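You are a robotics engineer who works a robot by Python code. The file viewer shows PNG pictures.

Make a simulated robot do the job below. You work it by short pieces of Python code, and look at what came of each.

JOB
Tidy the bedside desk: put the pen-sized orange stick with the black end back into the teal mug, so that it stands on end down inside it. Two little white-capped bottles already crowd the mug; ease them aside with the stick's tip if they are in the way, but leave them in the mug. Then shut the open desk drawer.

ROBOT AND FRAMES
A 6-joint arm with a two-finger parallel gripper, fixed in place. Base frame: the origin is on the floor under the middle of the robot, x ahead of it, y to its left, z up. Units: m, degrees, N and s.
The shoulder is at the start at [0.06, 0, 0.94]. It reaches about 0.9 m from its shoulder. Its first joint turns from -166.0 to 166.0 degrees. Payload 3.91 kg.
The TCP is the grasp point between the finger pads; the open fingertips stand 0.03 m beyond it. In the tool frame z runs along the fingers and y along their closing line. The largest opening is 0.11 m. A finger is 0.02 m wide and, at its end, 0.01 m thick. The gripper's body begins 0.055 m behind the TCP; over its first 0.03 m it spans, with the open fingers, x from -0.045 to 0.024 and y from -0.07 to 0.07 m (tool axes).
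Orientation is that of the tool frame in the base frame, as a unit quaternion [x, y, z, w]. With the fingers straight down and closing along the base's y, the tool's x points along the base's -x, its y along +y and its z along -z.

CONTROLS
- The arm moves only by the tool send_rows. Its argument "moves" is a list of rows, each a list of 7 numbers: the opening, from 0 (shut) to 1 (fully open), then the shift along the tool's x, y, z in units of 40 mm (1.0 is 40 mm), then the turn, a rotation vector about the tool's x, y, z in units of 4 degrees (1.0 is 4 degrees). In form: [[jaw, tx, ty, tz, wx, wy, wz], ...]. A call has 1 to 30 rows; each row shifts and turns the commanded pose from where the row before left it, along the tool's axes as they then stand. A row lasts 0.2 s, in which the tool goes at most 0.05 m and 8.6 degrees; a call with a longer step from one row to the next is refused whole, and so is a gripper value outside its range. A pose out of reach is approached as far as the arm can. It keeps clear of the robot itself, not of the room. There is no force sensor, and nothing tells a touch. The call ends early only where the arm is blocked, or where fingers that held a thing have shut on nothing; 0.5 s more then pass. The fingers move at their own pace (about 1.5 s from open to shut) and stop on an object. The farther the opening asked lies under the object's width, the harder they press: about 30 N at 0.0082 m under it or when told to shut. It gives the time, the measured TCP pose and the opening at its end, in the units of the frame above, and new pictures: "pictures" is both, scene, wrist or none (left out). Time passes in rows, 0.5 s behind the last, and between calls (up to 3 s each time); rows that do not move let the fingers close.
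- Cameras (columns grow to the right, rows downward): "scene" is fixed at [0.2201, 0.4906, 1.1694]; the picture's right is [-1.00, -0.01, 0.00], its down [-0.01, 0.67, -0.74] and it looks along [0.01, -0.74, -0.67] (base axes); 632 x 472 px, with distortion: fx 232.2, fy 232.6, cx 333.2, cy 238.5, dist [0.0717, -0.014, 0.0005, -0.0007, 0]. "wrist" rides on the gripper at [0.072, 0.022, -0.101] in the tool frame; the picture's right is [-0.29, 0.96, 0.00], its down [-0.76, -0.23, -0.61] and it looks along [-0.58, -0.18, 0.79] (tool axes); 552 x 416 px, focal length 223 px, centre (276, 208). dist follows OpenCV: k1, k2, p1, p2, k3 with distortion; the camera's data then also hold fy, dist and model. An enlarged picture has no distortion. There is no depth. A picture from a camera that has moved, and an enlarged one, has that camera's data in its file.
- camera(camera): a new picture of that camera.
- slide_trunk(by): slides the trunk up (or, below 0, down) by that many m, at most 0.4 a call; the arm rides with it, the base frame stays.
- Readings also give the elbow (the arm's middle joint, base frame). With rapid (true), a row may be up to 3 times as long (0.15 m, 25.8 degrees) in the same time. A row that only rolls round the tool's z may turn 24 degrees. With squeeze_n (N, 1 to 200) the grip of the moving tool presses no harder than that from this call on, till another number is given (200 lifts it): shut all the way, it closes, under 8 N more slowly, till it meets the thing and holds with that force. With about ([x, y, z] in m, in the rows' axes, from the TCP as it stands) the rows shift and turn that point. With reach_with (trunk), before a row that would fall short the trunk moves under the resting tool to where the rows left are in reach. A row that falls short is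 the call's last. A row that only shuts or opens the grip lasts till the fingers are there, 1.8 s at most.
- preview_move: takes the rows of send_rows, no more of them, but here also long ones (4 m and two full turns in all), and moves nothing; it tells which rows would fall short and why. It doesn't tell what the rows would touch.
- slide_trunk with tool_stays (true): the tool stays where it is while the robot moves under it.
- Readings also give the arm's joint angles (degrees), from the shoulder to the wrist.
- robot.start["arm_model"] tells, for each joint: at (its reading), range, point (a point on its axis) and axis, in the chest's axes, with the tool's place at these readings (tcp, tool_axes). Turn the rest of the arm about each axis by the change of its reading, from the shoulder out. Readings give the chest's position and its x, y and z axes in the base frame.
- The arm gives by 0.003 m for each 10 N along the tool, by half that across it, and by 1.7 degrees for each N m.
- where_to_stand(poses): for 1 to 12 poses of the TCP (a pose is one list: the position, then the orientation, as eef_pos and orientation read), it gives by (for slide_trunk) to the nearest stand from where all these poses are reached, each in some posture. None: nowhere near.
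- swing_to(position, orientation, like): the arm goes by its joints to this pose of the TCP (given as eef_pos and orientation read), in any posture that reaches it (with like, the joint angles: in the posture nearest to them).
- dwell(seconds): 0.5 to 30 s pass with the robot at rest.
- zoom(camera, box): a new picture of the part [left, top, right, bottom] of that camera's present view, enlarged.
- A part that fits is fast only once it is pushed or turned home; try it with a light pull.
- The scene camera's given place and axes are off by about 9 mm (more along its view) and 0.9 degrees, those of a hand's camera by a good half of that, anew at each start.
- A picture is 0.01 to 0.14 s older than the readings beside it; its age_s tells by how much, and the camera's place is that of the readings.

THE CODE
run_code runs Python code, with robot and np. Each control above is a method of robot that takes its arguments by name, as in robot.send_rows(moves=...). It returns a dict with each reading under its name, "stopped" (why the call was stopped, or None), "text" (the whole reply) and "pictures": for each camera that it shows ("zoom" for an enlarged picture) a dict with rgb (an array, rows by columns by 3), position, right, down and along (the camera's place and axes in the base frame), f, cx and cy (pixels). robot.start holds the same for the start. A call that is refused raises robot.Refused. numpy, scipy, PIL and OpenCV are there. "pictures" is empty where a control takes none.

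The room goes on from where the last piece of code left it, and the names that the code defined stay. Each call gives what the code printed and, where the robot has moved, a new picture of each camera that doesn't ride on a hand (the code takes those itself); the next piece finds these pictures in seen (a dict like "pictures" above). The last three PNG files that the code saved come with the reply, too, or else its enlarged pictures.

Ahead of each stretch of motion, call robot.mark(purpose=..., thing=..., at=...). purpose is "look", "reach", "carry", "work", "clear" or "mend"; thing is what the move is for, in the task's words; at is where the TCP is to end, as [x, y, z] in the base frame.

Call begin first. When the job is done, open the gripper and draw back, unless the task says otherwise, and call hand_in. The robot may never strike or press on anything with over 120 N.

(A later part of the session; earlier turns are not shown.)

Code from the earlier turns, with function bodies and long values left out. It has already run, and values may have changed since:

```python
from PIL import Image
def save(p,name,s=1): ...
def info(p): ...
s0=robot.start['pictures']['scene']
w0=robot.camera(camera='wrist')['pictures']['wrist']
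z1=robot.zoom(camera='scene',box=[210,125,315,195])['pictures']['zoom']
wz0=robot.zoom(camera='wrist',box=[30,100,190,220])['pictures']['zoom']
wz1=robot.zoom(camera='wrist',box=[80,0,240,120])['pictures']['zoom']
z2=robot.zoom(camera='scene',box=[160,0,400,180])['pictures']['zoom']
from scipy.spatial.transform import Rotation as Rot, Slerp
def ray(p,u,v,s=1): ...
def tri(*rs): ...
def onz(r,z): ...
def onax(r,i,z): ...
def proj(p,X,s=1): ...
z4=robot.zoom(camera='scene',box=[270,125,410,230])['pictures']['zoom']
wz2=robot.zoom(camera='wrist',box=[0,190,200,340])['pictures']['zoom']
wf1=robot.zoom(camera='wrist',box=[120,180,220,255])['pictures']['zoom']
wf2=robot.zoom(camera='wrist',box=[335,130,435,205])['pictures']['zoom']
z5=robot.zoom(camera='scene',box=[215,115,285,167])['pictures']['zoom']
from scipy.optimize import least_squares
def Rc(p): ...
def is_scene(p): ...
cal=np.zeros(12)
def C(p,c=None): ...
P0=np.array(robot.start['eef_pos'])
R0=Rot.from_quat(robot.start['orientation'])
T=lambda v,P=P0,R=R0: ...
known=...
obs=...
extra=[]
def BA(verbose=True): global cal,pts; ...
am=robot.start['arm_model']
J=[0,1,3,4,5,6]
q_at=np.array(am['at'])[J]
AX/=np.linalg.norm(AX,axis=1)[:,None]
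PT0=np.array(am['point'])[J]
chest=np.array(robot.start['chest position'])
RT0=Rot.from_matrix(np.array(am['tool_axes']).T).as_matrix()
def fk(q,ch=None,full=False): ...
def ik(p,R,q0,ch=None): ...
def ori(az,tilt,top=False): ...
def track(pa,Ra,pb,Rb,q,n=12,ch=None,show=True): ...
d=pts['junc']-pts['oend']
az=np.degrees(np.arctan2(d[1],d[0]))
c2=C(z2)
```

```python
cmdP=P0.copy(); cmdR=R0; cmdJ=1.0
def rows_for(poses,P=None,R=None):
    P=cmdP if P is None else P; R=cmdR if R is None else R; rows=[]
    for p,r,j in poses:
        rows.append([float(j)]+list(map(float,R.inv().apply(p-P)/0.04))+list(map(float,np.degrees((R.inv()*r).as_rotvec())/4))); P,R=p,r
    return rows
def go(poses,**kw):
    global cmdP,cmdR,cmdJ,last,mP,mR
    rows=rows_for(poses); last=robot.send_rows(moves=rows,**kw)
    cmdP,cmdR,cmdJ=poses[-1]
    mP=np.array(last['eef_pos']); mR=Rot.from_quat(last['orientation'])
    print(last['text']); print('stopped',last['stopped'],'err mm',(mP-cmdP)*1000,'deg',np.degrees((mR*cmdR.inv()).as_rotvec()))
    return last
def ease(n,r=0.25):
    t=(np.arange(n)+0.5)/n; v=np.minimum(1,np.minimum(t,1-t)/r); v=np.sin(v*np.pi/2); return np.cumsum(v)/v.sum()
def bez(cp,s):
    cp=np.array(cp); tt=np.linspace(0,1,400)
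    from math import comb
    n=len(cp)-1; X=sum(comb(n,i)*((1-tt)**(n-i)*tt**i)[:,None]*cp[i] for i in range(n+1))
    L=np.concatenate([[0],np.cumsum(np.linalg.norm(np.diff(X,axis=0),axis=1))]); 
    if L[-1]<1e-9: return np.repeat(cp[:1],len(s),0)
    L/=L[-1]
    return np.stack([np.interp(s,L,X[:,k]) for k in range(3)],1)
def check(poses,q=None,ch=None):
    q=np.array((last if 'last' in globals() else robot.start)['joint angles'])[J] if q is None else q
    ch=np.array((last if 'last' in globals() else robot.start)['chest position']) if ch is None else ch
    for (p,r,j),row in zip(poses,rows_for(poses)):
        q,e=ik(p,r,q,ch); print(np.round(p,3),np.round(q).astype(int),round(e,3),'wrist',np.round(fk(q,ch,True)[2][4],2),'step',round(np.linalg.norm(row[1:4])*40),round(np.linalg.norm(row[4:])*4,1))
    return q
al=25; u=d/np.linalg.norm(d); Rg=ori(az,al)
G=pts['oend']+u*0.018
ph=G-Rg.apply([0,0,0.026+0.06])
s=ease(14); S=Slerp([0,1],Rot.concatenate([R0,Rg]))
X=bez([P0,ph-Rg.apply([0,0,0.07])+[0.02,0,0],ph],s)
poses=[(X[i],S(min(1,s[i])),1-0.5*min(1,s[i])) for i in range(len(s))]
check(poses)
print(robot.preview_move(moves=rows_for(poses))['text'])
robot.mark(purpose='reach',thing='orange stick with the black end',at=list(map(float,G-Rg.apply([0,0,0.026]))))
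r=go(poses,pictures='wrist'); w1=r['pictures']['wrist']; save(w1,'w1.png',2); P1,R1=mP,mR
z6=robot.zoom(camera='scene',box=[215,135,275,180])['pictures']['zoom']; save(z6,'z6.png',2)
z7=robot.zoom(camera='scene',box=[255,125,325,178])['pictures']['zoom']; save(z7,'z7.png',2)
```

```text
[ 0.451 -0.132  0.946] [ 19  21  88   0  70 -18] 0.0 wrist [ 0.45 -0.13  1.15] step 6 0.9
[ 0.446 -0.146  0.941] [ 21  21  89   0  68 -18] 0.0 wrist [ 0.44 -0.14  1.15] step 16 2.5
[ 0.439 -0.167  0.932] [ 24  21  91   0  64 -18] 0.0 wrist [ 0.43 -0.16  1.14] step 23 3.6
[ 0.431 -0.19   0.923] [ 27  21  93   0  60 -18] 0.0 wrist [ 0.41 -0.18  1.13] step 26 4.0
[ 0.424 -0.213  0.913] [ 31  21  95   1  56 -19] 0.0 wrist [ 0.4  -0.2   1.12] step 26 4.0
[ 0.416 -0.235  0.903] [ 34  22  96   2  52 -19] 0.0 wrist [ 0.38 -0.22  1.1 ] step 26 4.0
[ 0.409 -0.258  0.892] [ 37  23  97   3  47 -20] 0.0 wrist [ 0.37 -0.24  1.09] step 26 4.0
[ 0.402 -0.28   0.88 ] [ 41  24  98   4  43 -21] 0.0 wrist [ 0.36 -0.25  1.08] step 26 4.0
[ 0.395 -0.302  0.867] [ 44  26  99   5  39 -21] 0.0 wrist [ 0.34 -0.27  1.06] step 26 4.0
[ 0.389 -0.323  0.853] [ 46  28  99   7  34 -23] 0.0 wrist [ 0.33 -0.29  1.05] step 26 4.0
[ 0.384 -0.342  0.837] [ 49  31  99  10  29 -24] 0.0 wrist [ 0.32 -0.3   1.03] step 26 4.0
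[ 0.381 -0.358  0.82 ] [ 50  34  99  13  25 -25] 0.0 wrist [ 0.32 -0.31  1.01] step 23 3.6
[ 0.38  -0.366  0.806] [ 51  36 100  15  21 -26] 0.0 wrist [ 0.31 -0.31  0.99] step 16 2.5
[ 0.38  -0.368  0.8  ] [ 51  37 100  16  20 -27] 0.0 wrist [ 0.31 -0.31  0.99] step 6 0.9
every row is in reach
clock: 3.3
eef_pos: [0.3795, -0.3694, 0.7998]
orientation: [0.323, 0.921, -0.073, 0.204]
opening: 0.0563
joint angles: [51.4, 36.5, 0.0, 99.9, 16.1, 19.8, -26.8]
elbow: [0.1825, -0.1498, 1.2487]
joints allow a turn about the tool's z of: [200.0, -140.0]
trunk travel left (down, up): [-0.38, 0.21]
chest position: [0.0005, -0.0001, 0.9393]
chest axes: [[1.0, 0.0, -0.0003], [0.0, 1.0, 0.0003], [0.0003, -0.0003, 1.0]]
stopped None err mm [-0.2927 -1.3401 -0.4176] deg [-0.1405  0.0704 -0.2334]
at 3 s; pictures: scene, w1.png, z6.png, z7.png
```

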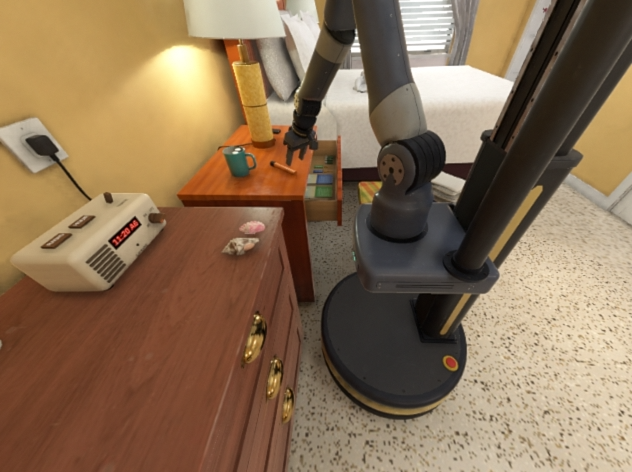

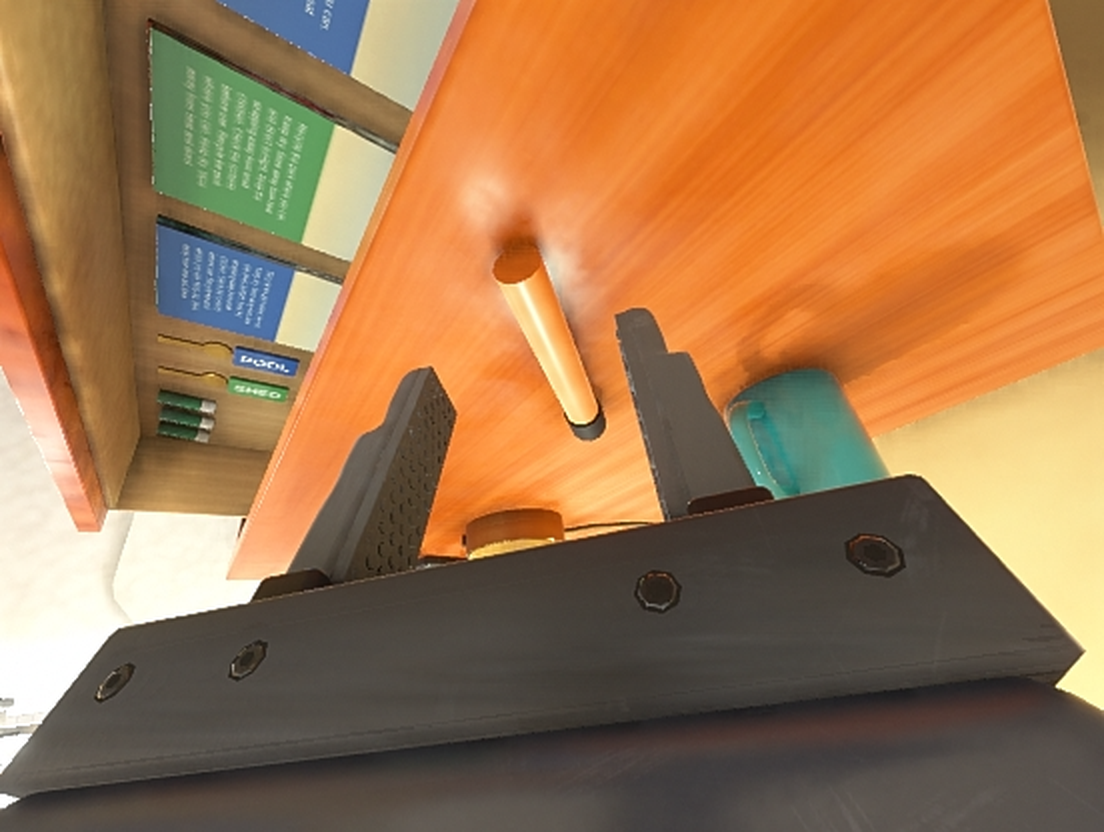

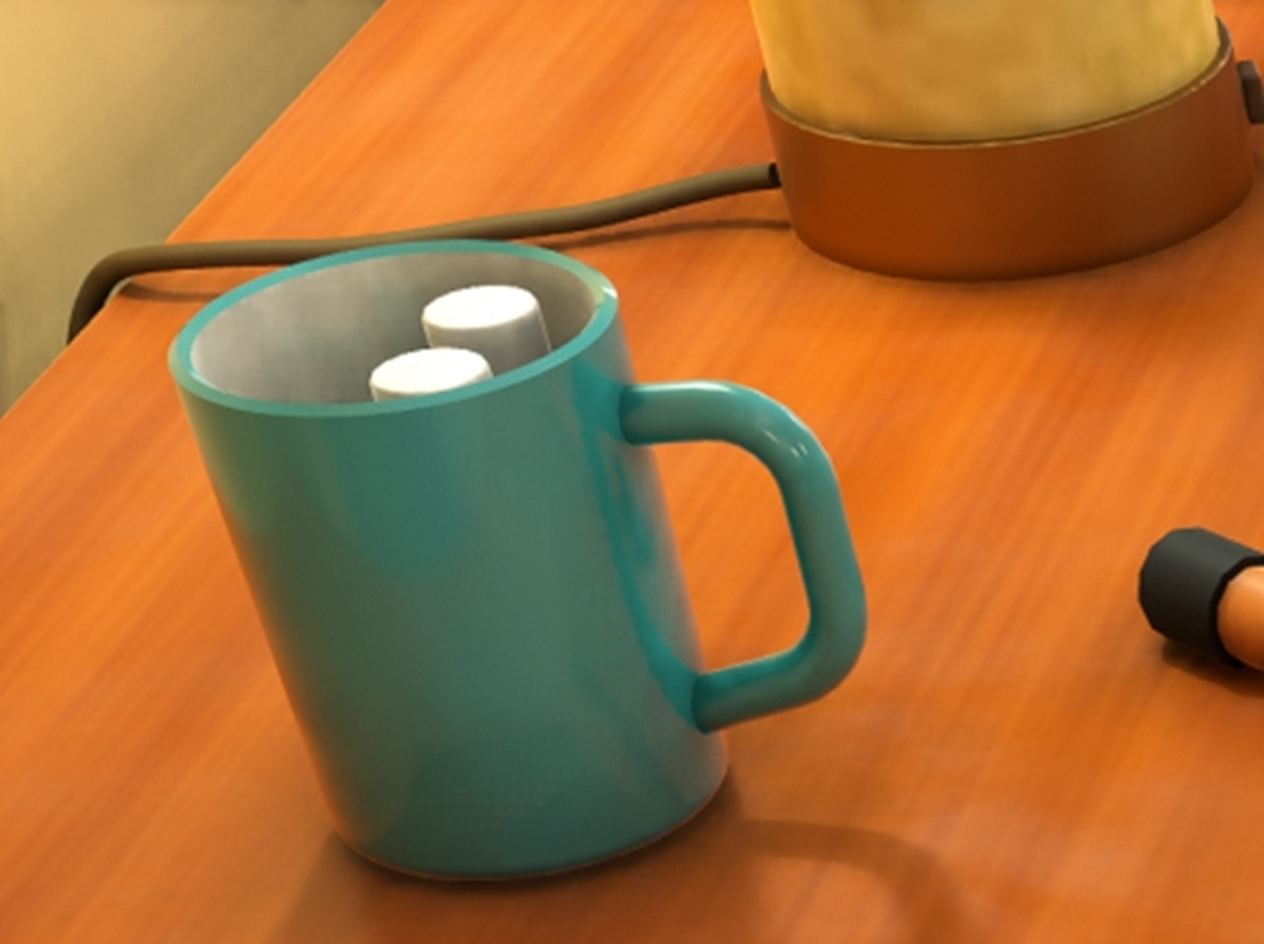

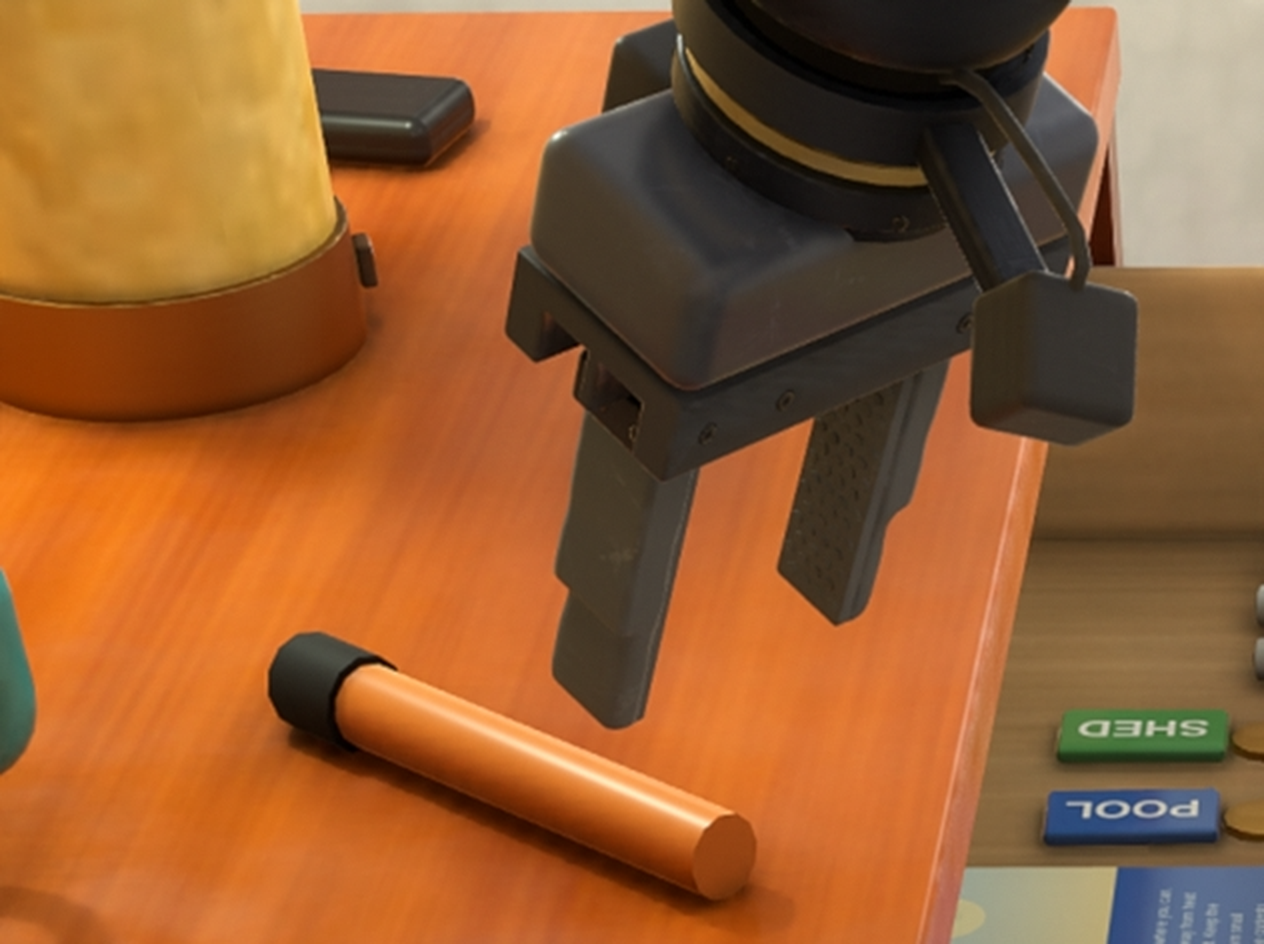

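```python
wa=robot.zoom(camera='wrist',box=[195,115,345,228])['pictures']['zoom']; save(wa,'wa.png',2)
wb=robot.zoom(camera='wrist',box=[20,160,200,296])['pictures']['zoom']; save(wb,'wb.png',2)
wc=robot.zoom(camera='wrist',box=[270,150,460,293])['pictures']['zoom']; save(wc,'wc.png',2)
info(w1);info(wa)
```

```text
{'position': array([ 0.3088, -0.2846,  0.8627]), 'right': array([0.802 , 0.5846, 0.1229]), 'down': array([ 0.1943, -0.4498,  0.8717]), 'along': array([ 0.5648, -0.6753, -0.4743]), 'f': 223.4, 'cx': 276.0, 'cy': 208.0, 'age_s': 0.037, 'rgb': (416, 552, 3)}
{'position': array([ 0.3088, -0.2846,  0.8627]), 'right': array([0.802 , 0.5846, 0.1229]), 'down': array([ 0.1943, -0.4498,  0.8717]), 'along': array([ 0.5648, -0.6753, -0.4743]), 'f': 822.2, 'cx': 298.1, 'cy': 342.3, 'age_s': 0.037, 'rgb': (416, 552, 3)}
at 3 s; pictures: wa.png, wb.png, wc.png
```

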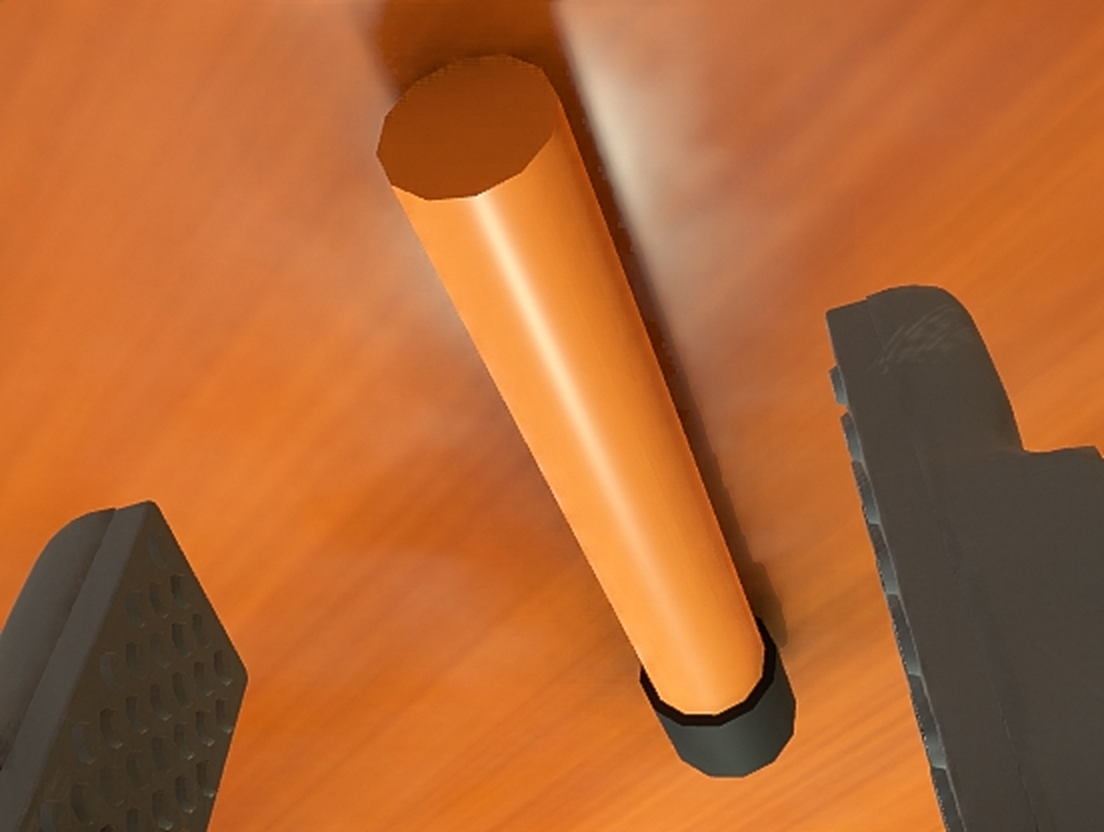

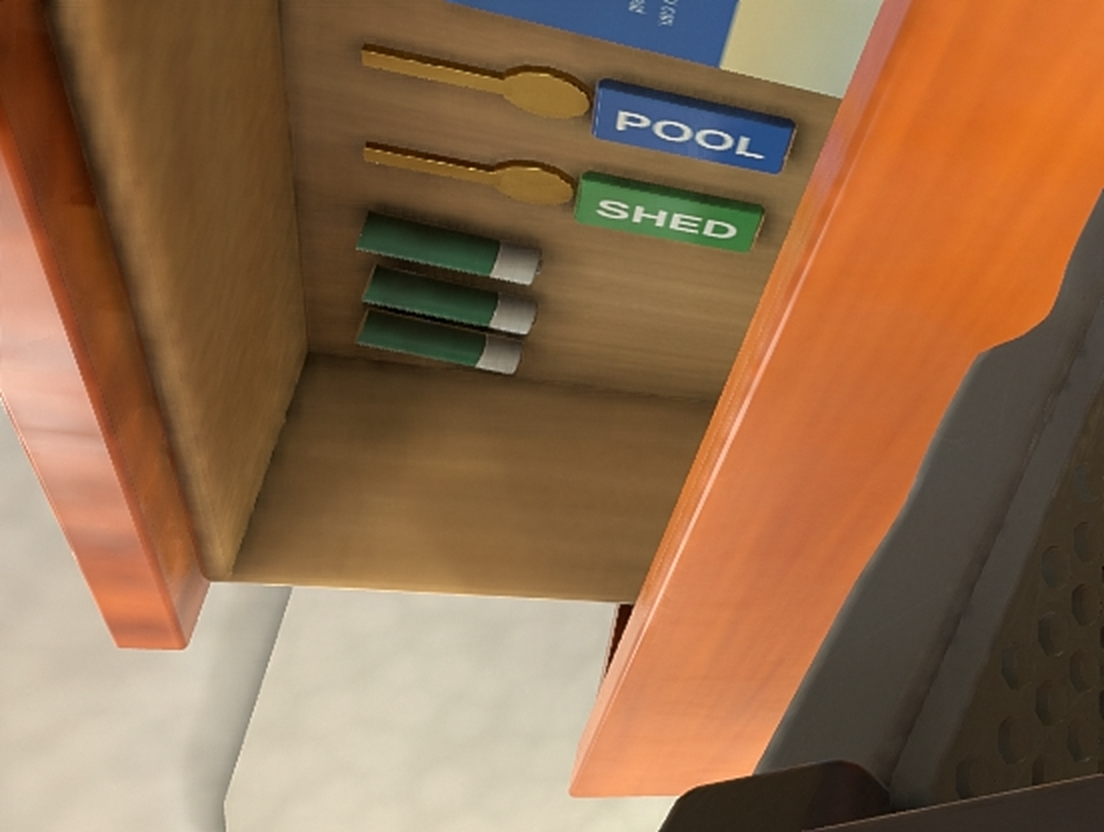

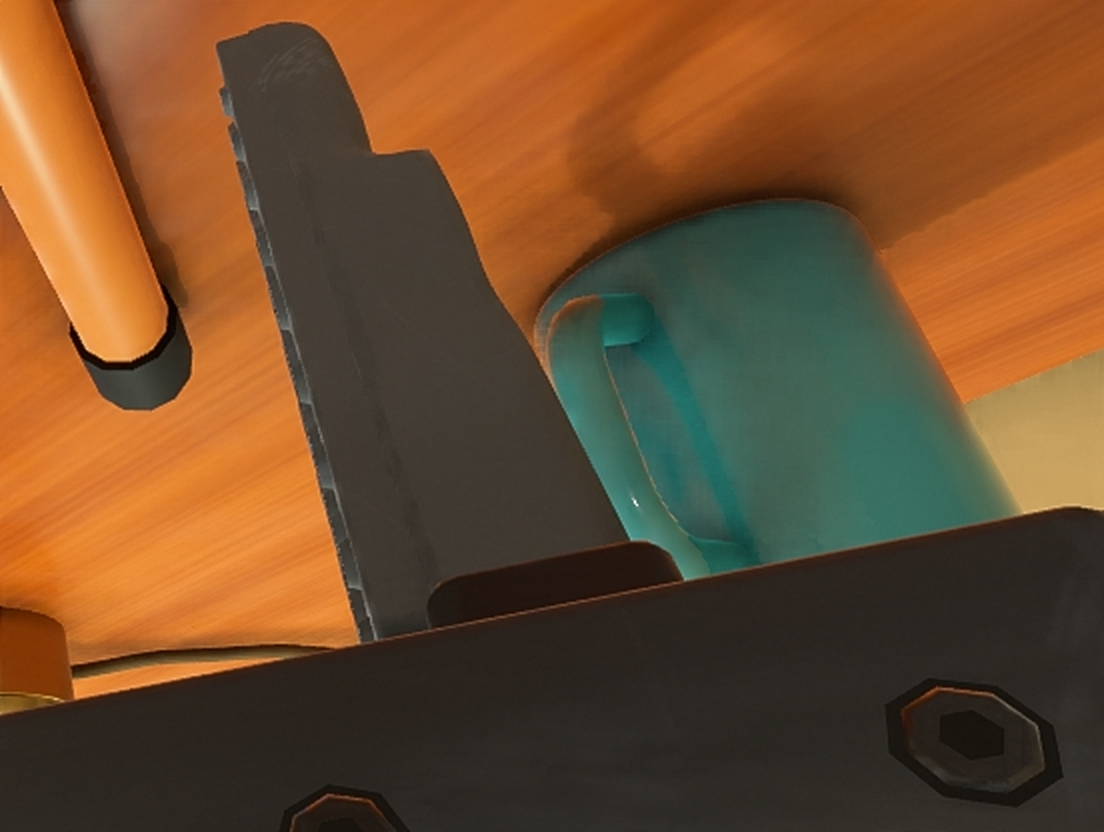

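```python
h1=0.0563/2
known=[(wf1,(636,150),2,P0,R0,[0.01,-0.055]),(wf1,(804,400),2,P0,R0,[-0.01,-0.055]),
       (wf2,(219,155),2,P0,R0,[0.01,0.055]),(wf2,(252,500),2,P0,R0,[-0.01,0.055]),
       (z5,(681,476),2,P0,R0,[-0.01,-0.055]),(z5,(803,477),2,P0,R0,[0.01,-0.055]),
       (z5,(607,777),2,P0,R0,[0.01,0.055]),
       (wa,(152,498),2,P1,R1,[0.01,-h1]),(wa,(249,678),2,P1,R1,[-0.01,-h1]),(wa,(825,311),2,P1,R1,[0.01,h1]),
       (z7,(778,572),2,P1,R1,[-0.01,-h1]),(z7,(836,626),2,P1,R1,[0.01,-h1]),(z7,(643,719),2,P1,R1,[0.01,h1])]
obs['oend']=[(z7,(724,856),2),(wz0,(349,146),2),(wa,(467,127),2)]
obs['junc']=[(z7,(366,706),2),(wz0,(407,638),2),(wa,(708,666),2)]
obs['farr']=[(z7,(1116,8),2),(wb,(570,797),2)]
obs['dr_far_out']=[(z4,(638,96),2),(wb,(116,648),2)]
obs['dr_far_in']=[(z4,(613,96),2),(wb,(186,650),2)]
obs['pool']=[(z7,(1132,809),2),(wb,(691,133),2)]
obs['shed']=[(z7,(1143,728),2),(wb,(667,218),2)]
obs['green_far']=[(z4,(561,544),2),(w1,(153,190),2)]
cal=np.concatenate([cal[:12],[0,0]])
def C(p,c=None):
    c=cal if c is None else c
    sc=is_scene(p); k=c[:6] if sc else c[6:12]
    R=Rc(p); R2=R@Rot.from_rotvec(k[3:]).as_matrix()
    q=dict(p); q['position']=p['position']+R@k[:3]; q['right'],q['down'],q['along']=R2.T
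    if not sc: q['f']=p['f']*(1+c[13])
    return q
def BA(verbose=True):
    global cal,pts
    names=list(obs); N=14
    x0=np.concatenate([cal]+[tri(*[ray(C(p),*uv,s) for p,uv,s in obs[n]])[0] for n in names])
    def res(x,show=False):
        c=x[:N]; r=list(c/np.array([.005,.005,.01,.009,.009,.009,.004,.004,.007,.0055,.0055,.0055,0.003,0.003]))
        for p,uv,s,P,R,xy in known:
            X=P+R.apply([xy[0],xy[1],0.03+c[12]])
            q=C(p,c); e=(proj(q,X,s)-uv)/s/q['f']*((X-q['position'])@q['along']); r+=list(e/(0.001 if is_scene(p) else 0.0004))
            if show: print('known',e*1000)
        PT={n:x[N+3*i:N+3+3*i] for i,n in enumerate(names)}
        for n in names:
            X=PT[n]
            for p,uv,s in obs[n]:
                q=C(p,c); d=((X-q['position'])@q['along']); e=(proj(q,X,s)-uv)/s/q['f']*d; r+=list(e/(0.0005+0.001*d))
                if show: print(n,e*1000)
        for f in extra: r+=list(f(PT))
        return np.array(r)
    sol=least_squares(res,x0,x_scale=0.01); cal=sol.x[:N]
    sd=np.sqrt(np.diag(np.linalg.inv(sol.jac.T@sol.jac)))
    if verbose: res(sol.x,True)
    pts={n:sol.x[N+3*i:N+3+3*i] for i,n in enumerate(names)}
    print('cal',cal,'sd',sd[:N],'cost',sol.cost)
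    for i,n in enumerate(names): print(n,pts[n],sd[N+3*i:N+3+3*i])
extra.append(lambda P:[(P['corner'][2]-P['farr'][2])/0.001,(P['dr_far_out'][2]-P['dr_far_in'][2])/0.0005,(P['pool'][2]-P['shed'][2])/0.0005])
BA()
for n in ('oend','junc'): print(n,'in tool',R1.inv().apply(pts[n]-P1))
q=C(wa); print('dia',188/2/q['f']*((pts['oend']-q['position'])@q['along']), 140/2/q['f']*((pts['junc']-q['position'])@q['along']))
```

```text
known [0.2006 0.0821]
known [0.6823 0.6317]
known [0.1633 0.3139]
known [0.1262 0.2192]
known [-0.5344 -0.0064]
known [ 0.1634 -0.2252]
known [ 0.1359 -0.5696]
known [-0.2643 -0.6047]
known [-0.0614 -0.1392]
known [-0.6425 -0.4937]
known [-0.4285 -0.2875]
known [0.3918 0.7591]
known [1.2502 0.0804]
corner [-1.1736  1.4528]
corner [-0.3861 -0.1168]
oend [0.0289 0.5632]
oend [-0.1477  0.3405]
oend [-0.0778 -0.2025]
junc [ 0.0342 -0.3281]
junc [-0.0248 -0.3986]
junc [0.2559 0.3944]
cord [0.1185 0.0348]
cord [0.0187 0.0442]
farl [ 0.2736 -0.7983]
farl [ 0.1464 -0.083 ]
farr [-0.9272  0.0606]
farr [-0.2366  0.0174]
dr_far_out [ 0.3196 -0.6332]
dr_far_out [ 0.0694 -0.2399]
dr_far_in [-0.9075 -0.4896]
dr_far_in [-0.1735 -0.1047]
pool [-0.083  -0.0986]
pool [-0.0136 -0.024 ]
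shed [-0.108   0.2535]
shed [-0.0367  0.0573]
green_far [ 0.0688 -0.0463]
green_far [ 0.0139 -0.007 ]
cal [ 0.0011  0.0052 -0.0064 -0.0046 -0.0096  0.0042  0.0063 -0.0043  0.0129
  0.0069  0.0008  0.0006 -0.0016 -0.0002] sd [0.0024 0.0025 0.0045 0.002  0.002  0.0037 0.0004 0.0012 0.0015 0.0031
 0.0025 0.0023 0.0018 0.0029] cost 16.959383869494904
corner [ 0.3475 -0.2368  0.7095] [0.0008 0.0012 0.0019]
oend [ 0.3938 -0.3832  0.7205] [0.0008 0.0012 0.0017]
junc [ 0.4909 -0.4609  0.721 ] [0.0013 0.0017 0.0018]
cord [ 0.6535 -0.6956  0.7223] [0.0058 0.0132 0.0067]
farl [ 0.8059 -1.0158  0.7095] [0.0039 0.0081 0.0021]
farr [ 0.3499 -1.0161  0.7094] [0.0019 0.01   0.0021]
dr_far_out [ 0.2041 -0.982   0.6632] [0.0023 0.0113 0.0035]
dr_far_in [ 0.2223 -0.9818  0.6632] [0.0022 0.0113 0.0035]
pool [ 0.3319 -0.7212  0.5649] [0.0013 0.0107 0.0068]
shed [ 0.3321 -0.7764  0.5649] [0.0014 0.012  0.0068]
green_far [ 0.249  -0.5606  0.562 ] [0.0013 0.0041 0.0041]
oend in tool [ 0.0157 -0.0016  0.0802]
junc in tool [-0.0972 -0.0016  0.1324]
dia 0.019382218383858195 0.02351998566336485
at 3 s; pictures: none, as the robot has not moved
```

```python
d=pts['junc']-pts['oend']; u=d/np.linalg.norm(d); az=np.degrees(np.arctan2(d[1],d[0])); print(az)
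G=pts['oend']+u*0.017
pg=G-Rg.apply([0,0,0.024]); print(pg)
s=ease(6,0.4)
X=bez([cmdP,pg-Rg.apply([0,0,0.03]),pg],s)
poses=[(X[i],Rg,0.5-0.1*s[i]) for i in range(len(s))]
robot.mark(purpose='reach',thing='orange stick with the black end',at=list(map(float,pg)))
poses+=[(pg,Rg,0.4),(pg,Rg,0.0)]
r=go(poses,pictures='wrist',squeeze_n=25); w2=r['pictures']['wrist']; save(w2,'w2.png',2); P2,R2=mP,mR
z8=robot.zoom(camera='scene',box=[255,135,325,188])['pictures']['zoom']; save(z8,'z8.png',2)
wd=robot.zoom(camera='wrist',box=[195,125,365,253])['pictures']['zoom']; save(wd,'wd.png',2)
```

```text
-38.6764313876928
[ 0.3991 -0.3875  0.7423]
clock: 6.0
eef_pos: [0.3979, -0.3883, 0.7435]
orientation: [0.322, 0.921, -0.071, 0.206]
opening: 0.0217
joint angles: [51.1, 46.8, 0.0, 95.0, 21.7, 14.6, -32.5]
elbow: [0.212, -0.1879, 1.2105]
joints allow a turn about the tool's z of: [200.0, -140.0]
trunk travel left (down, up): [-0.38, 0.21]
chest position: [0.0013, -0.0006, 0.9387]
chest axes: [[1.0, 0.0, -0.0004], [0.0, 1.0, 0.0004], [0.0004, -0.0004, 1.0]]
stopped None err mm [-1.235  -0.8241  1.2054] deg [-0.0263 -0.2064 -0.0645]
at 6 s; pictures: scene, w2.png, z8.png, wd.png
```

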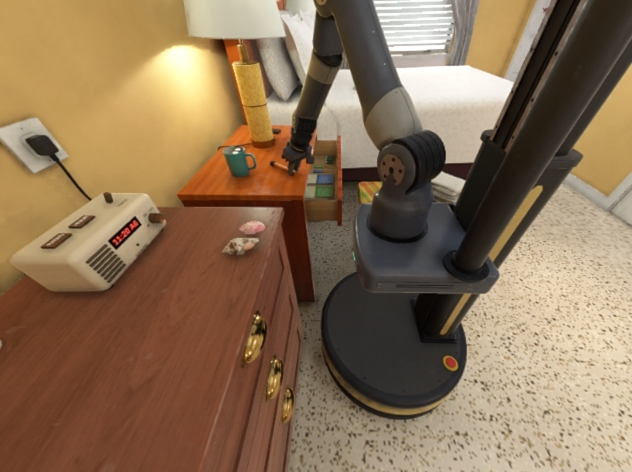

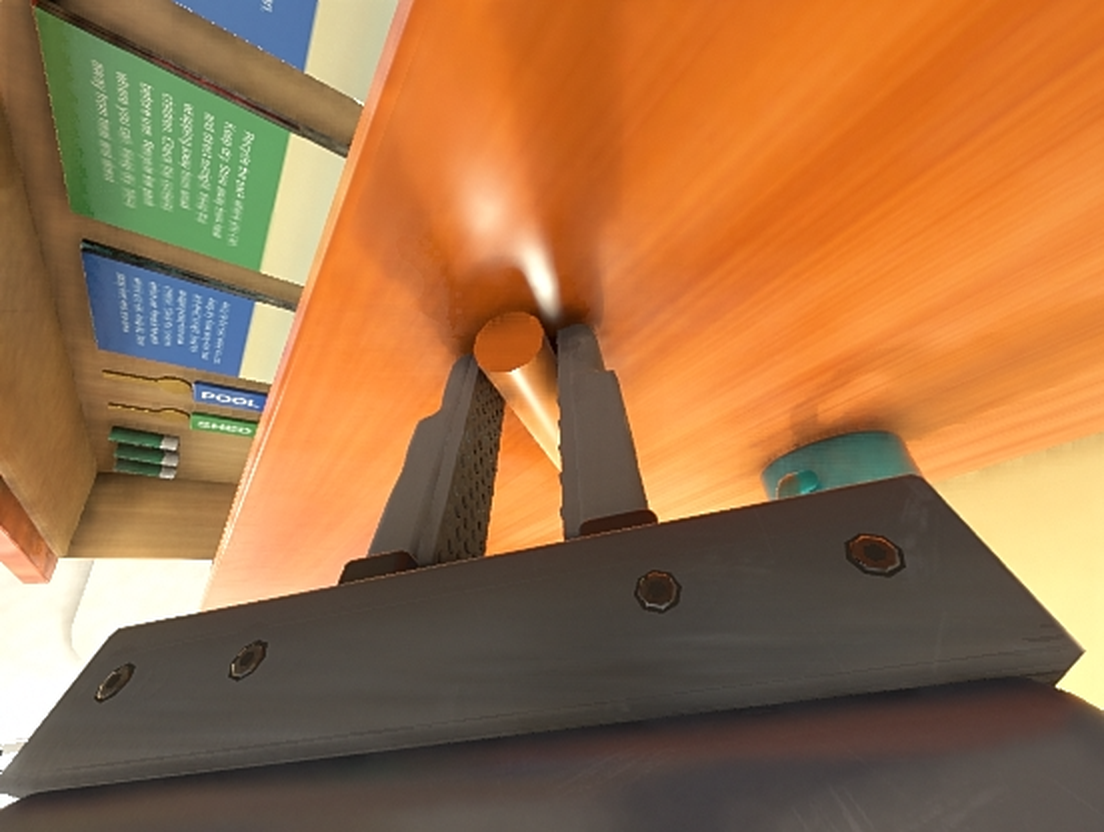

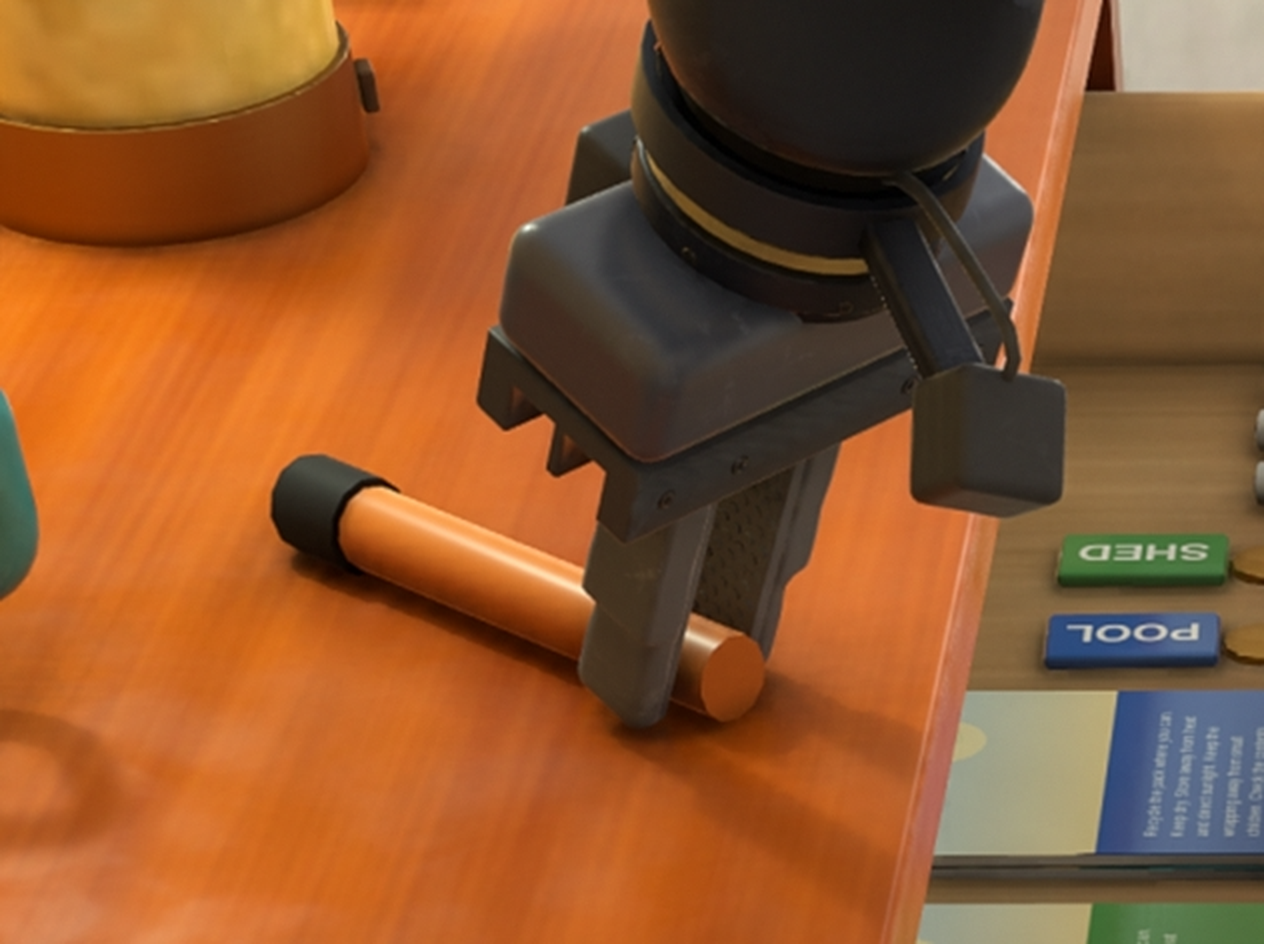

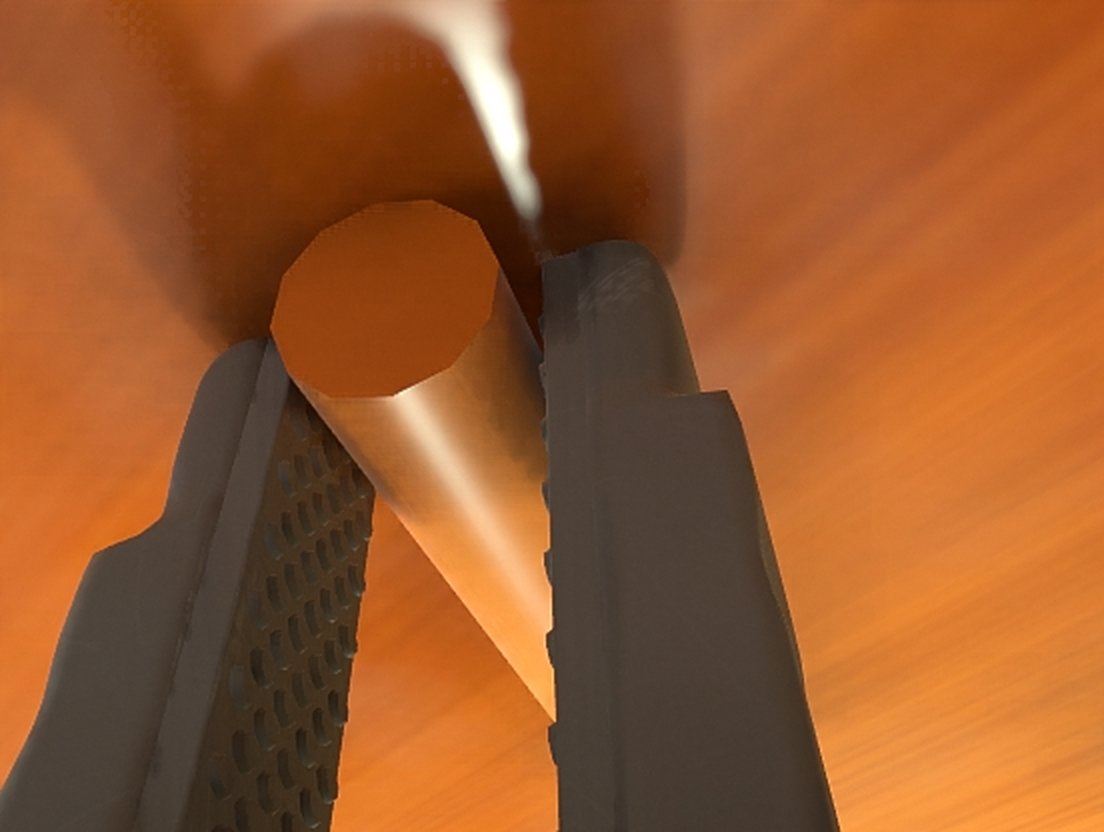

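```python
from PIL import ImageDraw
zt=0.7097
def circ(c,r,n=72):
    a=np.linspace(0,2*np.pi,n+1); return np.array(c)+r*np.stack([np.cos(a),np.sin(a),0*a],1)
rim=[(z6,uv) for uv in [(167,358),(200,310),(300,261),(450,239),(560,254),(619,298),(560,366),(450,403),(320,417),(220,403)]]+[(wz2,(944,492)),(wz2,(915,530))]
sil=[(z6,(185,410)),(z6,(250,610)),(z6,(320,810)),(z6,(630,360)),(z6,(660,480)),(z6,(695,650)),(wc,(880,255)),(wc,(1015,510)),(wz2,(1015,320)),(wz2,(960,445))]
def rs(x):
    r=[]
    for p,uv in rim: r.append(np.linalg.norm(onz(ray(C(p),*uv,2),x[2])[:2]-x[:2])-x[3])
    for p,uv in sil:
        o,dd=ray(C(p),*uv,2); h=dd[:2]/np.linalg.norm(dd[:2]); w=x[:2]-o[:2]; r.append(abs(h[0]*w[1]-h[1]*w[0])-x[3])
    return np.array(r)
m=least_squares(rs,[0.61,-0.39,0.81,0.04]); print(m.x,m.fun*1000); mug=m.x
for zc in (0.785,0.79,0.795,0.80,0.805):
    a=onz(ray(C(z6),429,371,2),zc); b=onz(ray(C(z6),480,307,2),zc); print(zc,a[:2]-mug[:2],b[:2]-mug[:2],np.linalg.norm(a-b),np.linalg.norm(a[:2]-mug[:2]),np.linalg.norm(b[:2]-mug[:2]))
print('inner',[np.linalg.norm(onz(ray(C(z6),*uv,2),mug[2])[:2]-mug[:2]) for uv in [(190,355),(597,303)]])
def overlay(p,curves,name,s=2):
    im=Image.fromarray(p['rgb']); im=im.resize((im.width*s,im.height*s),Image.LANCZOS); dr=ImageDraw.Draw(im)
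    for cv in curves: dr.line([tuple(v) for v in proj(C(p),cv,s)],fill=(255,0,255),width=1)
    im.save(name)
zc=0.797
a=onz(ray(C(z6),429,371,2),zc); b=onz(ray(C(z6),480,307,2),zc)
overlay(z6,[circ(mug[:3],mug[3]),circ([*mug[:2],zt],mug[3]),circ(a,0.011),circ(b,0.011)],'o1.png')
# stick in the hand
oe=tri(ray(C(z8),732,677,2),ray(C(wd),385,299,2)); print(oe); 
ju=onz(ray(C(z8),370,528,2),0.7212); be=onz(ray(C(z8),301,498,2),0.7213); print(ju,be,np.linalg.norm(be-oe[0]))
oeT=R2.inv().apply(oe[0]-P2); beT=R2.inv().apply(be-P2); print(oeT,beT)
```

```text
[ 0.6254 -0.403   0.8044  0.0401] [-0.3236 -0.4953  1.6392  1.5288 -0.13    0.5878  1.2981  1.0897  0.7234
 -0.1008  1.6896  0.4382 -0.6256 -0.4627 -1.1726 -0.4544 -0.7931 -2.6764
 -0.3687 -0.0379 -0.722  -0.6316]
0.785 [ 0.0073 -0.026 ] [ 0.0072 -0.0569] 0.030893079018468963 0.02700117615113152 0.057349565673160095
0.79 [ 0.0019 -0.014 ] [ 0.0018 -0.0444] 0.030491751631349616 0.014080138445129972 0.04448129134457512
0.795 [-0.0035 -0.0019] [-0.0036 -0.032 ] 0.03009042424423038 0.0039749511712133204 0.03219016741595869
0.8 [-0.0089  0.0102] [-0.009  -0.0195] 0.029689096857111037 0.013480108607980316 0.021490404339134857
0.805 [-0.0142  0.0222] [-0.0143 -0.0071] 0.029287769469991804 0.02638161428802775 0.015983650423391
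inner [np.float64(0.03577641047500534), np.float64(0.03669887645630988)]
(array([ 0.3912, -0.3804,  0.7227]), [0.0004, 0.0004])
[ 0.4902 -0.4606  0.7212] [ 0.5104 -0.4769  0.7213] 0.15340020449642788
[0.0181 0.002  0.0144] [-0.1201  0.0007  0.081 ]
at 6 s; pictures: o1.png
```

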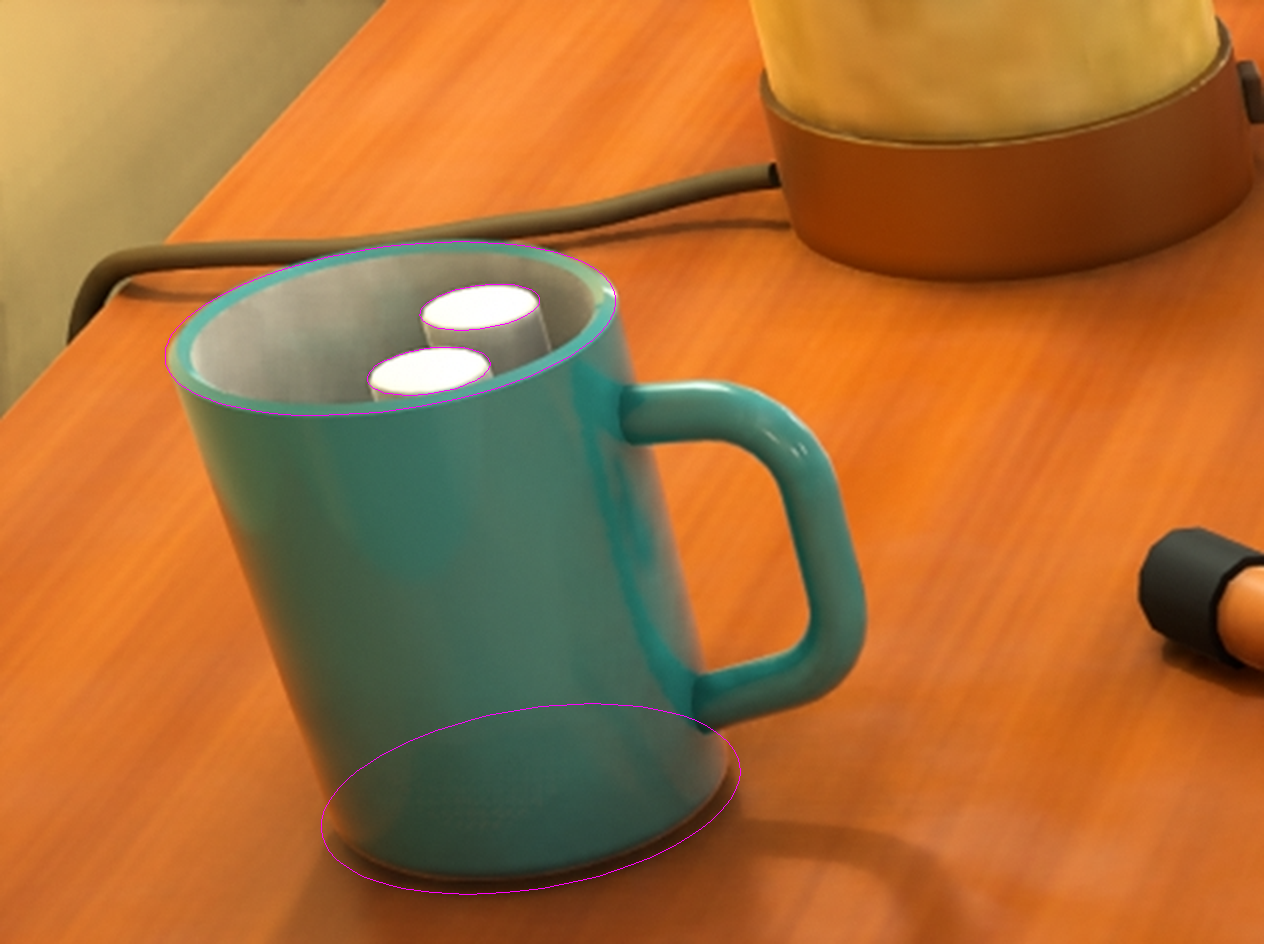

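```python
uT=(beT-oeT); uT[1]=0; uT/=np.linalg.norm(uT); tipT=np.array([oeT[0],0,oeT[2]])+uT*0.152
tilt=np.degrees(np.arccos(uT[2])); print(tipT,tilt)
cw=C(w0); camT=R0.inv().apply(cw['position']-P0); camR=R0.inv().as_matrix()@Rc(cw); print(camT)
def vis(P,R,Xs):
    out=[]
    for X in Xs:
        x=R.inv().apply(X-P); c=camR.T@(x-camT)
        if c[2]<=0 or abs(c[0]/c[2])>276/223 or abs(c[1]/c[2])>208/223: out.append(0); continue
        L=camT+(x-camT)*np.linspace(0.03,1,200)[:,None]
        f=(abs(L[:,0])<0.011)&(abs(L[:,1])>0.010)&(abs(L[:,1])<0.026)&(L[:,2]<0.03)
        bd=(L[:,0]<0.024)&(L[:,0]>-0.045)&(abs(L[:,1])<0.056)&(L[:,2]<-0.055)
        w=L-oeT; t=np.clip(w@uT,0,0.152); st=np.linalg.norm(w-t[:,None]*uT,axis=1)<0.011
        out.append(0 if (f|bd|st).any() else 1)
    return np.mean(out)
tgt=np.array([mug[0]+0.018,mug[1],mug[2]+0.025])
def carry(psi,n=28):
    Rf=ori(psi,tilt,True); pf=tgt-Rf.apply(tipT)
    s=ease(n,0.18); X=bez([cmdP,cmdP+[0,0,0.16],pf+[-0.13,0,0.015],pf],s)
    sr=np.concatenate([[0,0],ease(n-5,0.18),[1,1,1]]); S=Slerp([0,1],Rot.concatenate([cmdR,Rf]))
    return [(X[i],S(min(1,sr[i])),0.0) for i in range(n)]
for psi in (10,):
    poses=carry(psi); check(poses)
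    for i,(p,r,j) in enumerate(poses):
        cpos=p+r.apply(camT); dd=mug[:3]-cpos
        print(i,'tip',np.round(p+r.apply(tipT),3),'vis',round(vis(p,r,np.concatenate([circ(mug[:3],0.035,12),circ(mug[:3],0.018,8)])),2),'elev',round(np.degrees(np.arctan2(-dd[2],np.linalg.norm(dd[:2])))))
    print(robot.preview_move(moves=rows_for(poses))['text'])
```

```text
[-0.1189  0.      0.0804] 64.28250706958474
[ 0.0663  0.0268 -0.0899]
[ 0.399 -0.387  0.745] [ 51  46  95  20  15 -31] 0.0 wrist [ 0.33 -0.33  0.93] step 2 0.0
[ 0.399 -0.387  0.752] [ 51  45  95  19  16 -30] 0.0 wrist [ 0.33 -0.33  0.94] step 7 0.0
[ 0.4   -0.388  0.762] [ 51  44  95  18  18 -28] 0.0 wrist [ 0.33 -0.34  0.95] step 11 1.4
[ 0.401 -0.388  0.776] [ 51  43  93  18  22 -24] 0.0 wrist [ 0.33 -0.34  0.96] step 13 3.9
[ 0.402 -0.388  0.791] [ 52  42  91  19  28 -20] 0.0 wrist [ 0.33 -0.35  0.98] step 15 5.9
[ 0.405 -0.389  0.806] [ 53  41  89  21  34 -15] 0.0 wrist [ 0.33 -0.36  1.  ] step 15 7.1
[ 0.408 -0.389  0.82 ] [ 54  40  86  23  40 -10] 0.0 wrist [ 0.33 -0.37  1.01] step 15 7.3
[ 0.412 -0.39   0.835] [55 40 84 24 45 -5] 0.0 wrist [ 0.34 -0.39  1.03] step 15 7.3
[ 0.416 -0.391  0.849] [55 40 81 27 50  0] 0.0 wrist [ 0.34 -0.4   1.04] step 15 7.3
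[ 0.422 -0.392  0.864] [56 40 79 29 54  6] 0.0 wrist [ 0.34 -0.41  1.05] step 15 7.3
[ 0.429 -0.393  0.877] [57 40 76 31 58 11] 0.0 wrist [ 0.34 -0.42  1.06] step 15 7.3
[ 0.436 -0.394  0.89 ] [57 41 74 34 62 17] 0.0 wrist [ 0.34 -0.43  1.07] step 15 7.3
[ 0.445 -0.395  0.903] [57 41 72 37 65 23] 0.0 wrist [ 0.34 -0.44  1.07] step 15 7.3
[ 0.455 -0.396  0.914] [58 42 69 40 67 29] 0.0 wrist [ 0.34 -0.44  1.08] step 15 7.3
[ 0.465 -0.397  0.925] [58 43 68 43 68 35] 0.0 wrist [ 0.34 -0.45  1.08] step 15 7.3
[ 0.477 -0.399  0.935] [58 43 66 46 69 41] 0.0 wrist [ 0.35 -0.45  1.08] step 15 7.3
[ 0.489 -0.4    0.944] [57 44 65 49 70 47] 0.0 wrist [ 0.35 -0.46  1.09] step 15 7.3
[ 0.502 -0.401  0.952] [57 45 64 53 69 53] 0.0 wrist [ 0.36 -0.46  1.09] step 15 7.3
[ 0.516 -0.402  0.958] [56 45 63 56 68 59] 0.0 wrist [ 0.36 -0.46  1.08] step 15 7.3
[ 0.53  -0.403  0.963] [56 46 63 59 66 64] 0.0 wrist [ 0.37 -0.46  1.08] step 15 7.3
[ 0.545 -0.404  0.968] [55 46 62 63 64 69] 0.0 wrist [ 0.38 -0.45  1.08] step 15 7.3
[ 0.559 -0.405  0.97 ] [54 47 62 66 62 74] 0.0 wrist [ 0.39 -0.45  1.07] step 15 7.1
[ 0.575 -0.406  0.972] [53 48 62 69 59 79] 0.0 wrist [ 0.4  -0.44  1.07] step 15 5.9
[ 0.59  -0.406  0.973] [52 49 61 71 57 82] 0.0 wrist [ 0.41 -0.44  1.06] step 15 3.9
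[ 0.603 -0.407  0.973] [51 50 59 71 56 84] 0.0 wrist [ 0.42 -0.44  1.06] step 13 1.4
[ 0.614 -0.407  0.972] [50 51 57 71 56 85] 0.0 wrist [ 0.43 -0.44  1.06] step 11 0.0
[ 0.62  -0.407  0.972] [49 52 56 70 55 86] 0.0 wrist [ 0.44 -0.44  1.06] step 7 0.0
[ 0.623 -0.407  0.971] [49 52 55 70 55 86] 0.0 wrist [ 0.44 -0.44  1.06] step 2 0.0
0 tip [ 0.51  -0.476  0.722] vis 0.0 elev -1
1 tip [ 0.51  -0.476  0.729] vis 0.0 elev 0
2 tip [ 0.509 -0.477  0.739] vis 0.0 elev 2
3 tip [ 0.506 -0.481  0.749] vis 0.0 elev 6
4 tip [ 0.502 -0.486  0.759] vis 0.18 elev 10
5 tip [ 0.496 -0.492  0.767] vis 0.77 elev 14
6 tip [ 0.491 -0.496  0.774] vis 1.0 elev 18
7 tip [ 0.487 -0.499  0.781] vis 1.0 elev 23
8 tip [ 0.484 -0.501  0.787] vis 1.0 elev 27
9 tip [ 0.482 -0.501  0.792] vis 1.0 elev 32
10 tip [ 0.481 -0.5    0.798] vis 1.0 elev 36
11 tip [ 0.481 -0.498  0.802] vis 1.0 elev 40
12 tip [ 0.483 -0.494  0.806] vis 1.0 elev 44
13 tip [ 0.486 -0.489  0.81 ] vis 1.0 elev 48
14 tip [ 0.492 -0.483  0.813] vis 1.0 elev 52
15 tip [ 0.499 -0.476  0.816] vis 1.0 elev 55
16 tip [ 0.508 -0.468  0.819] vis 0.91 elev 58
17 tip [ 0.518 -0.459  0.821] vis 0.77 elev 60
18 tip [ 0.53  -0.45   0.823] vis 0.55 elev 63
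19 tip [ 0.544 -0.44   0.825] vis 0.18 elev 65
20 tip [ 0.559 -0.429  0.827] vis 0.09 elev 67
21 tip [ 0.576 -0.419  0.829] vis 0.14 elev 68
22 tip [ 0.593 -0.41   0.83 ] vis 0.18 elev 70
23 tip [ 0.609 -0.405  0.831] vis 0.14 elev 71
24 tip [ 0.624 -0.403  0.831] vis 0.09 elev 73
25 tip [ 0.634 -0.403  0.83 ] vis 0.05 elev 75
26 tip [ 0.641 -0.403  0.83 ] vis 0.05 elev 76
27 tip [ 0.643 -0.403  0.829] vis 0.05 elev 77
every row is in reach
at 6 s; pictures: scene
```

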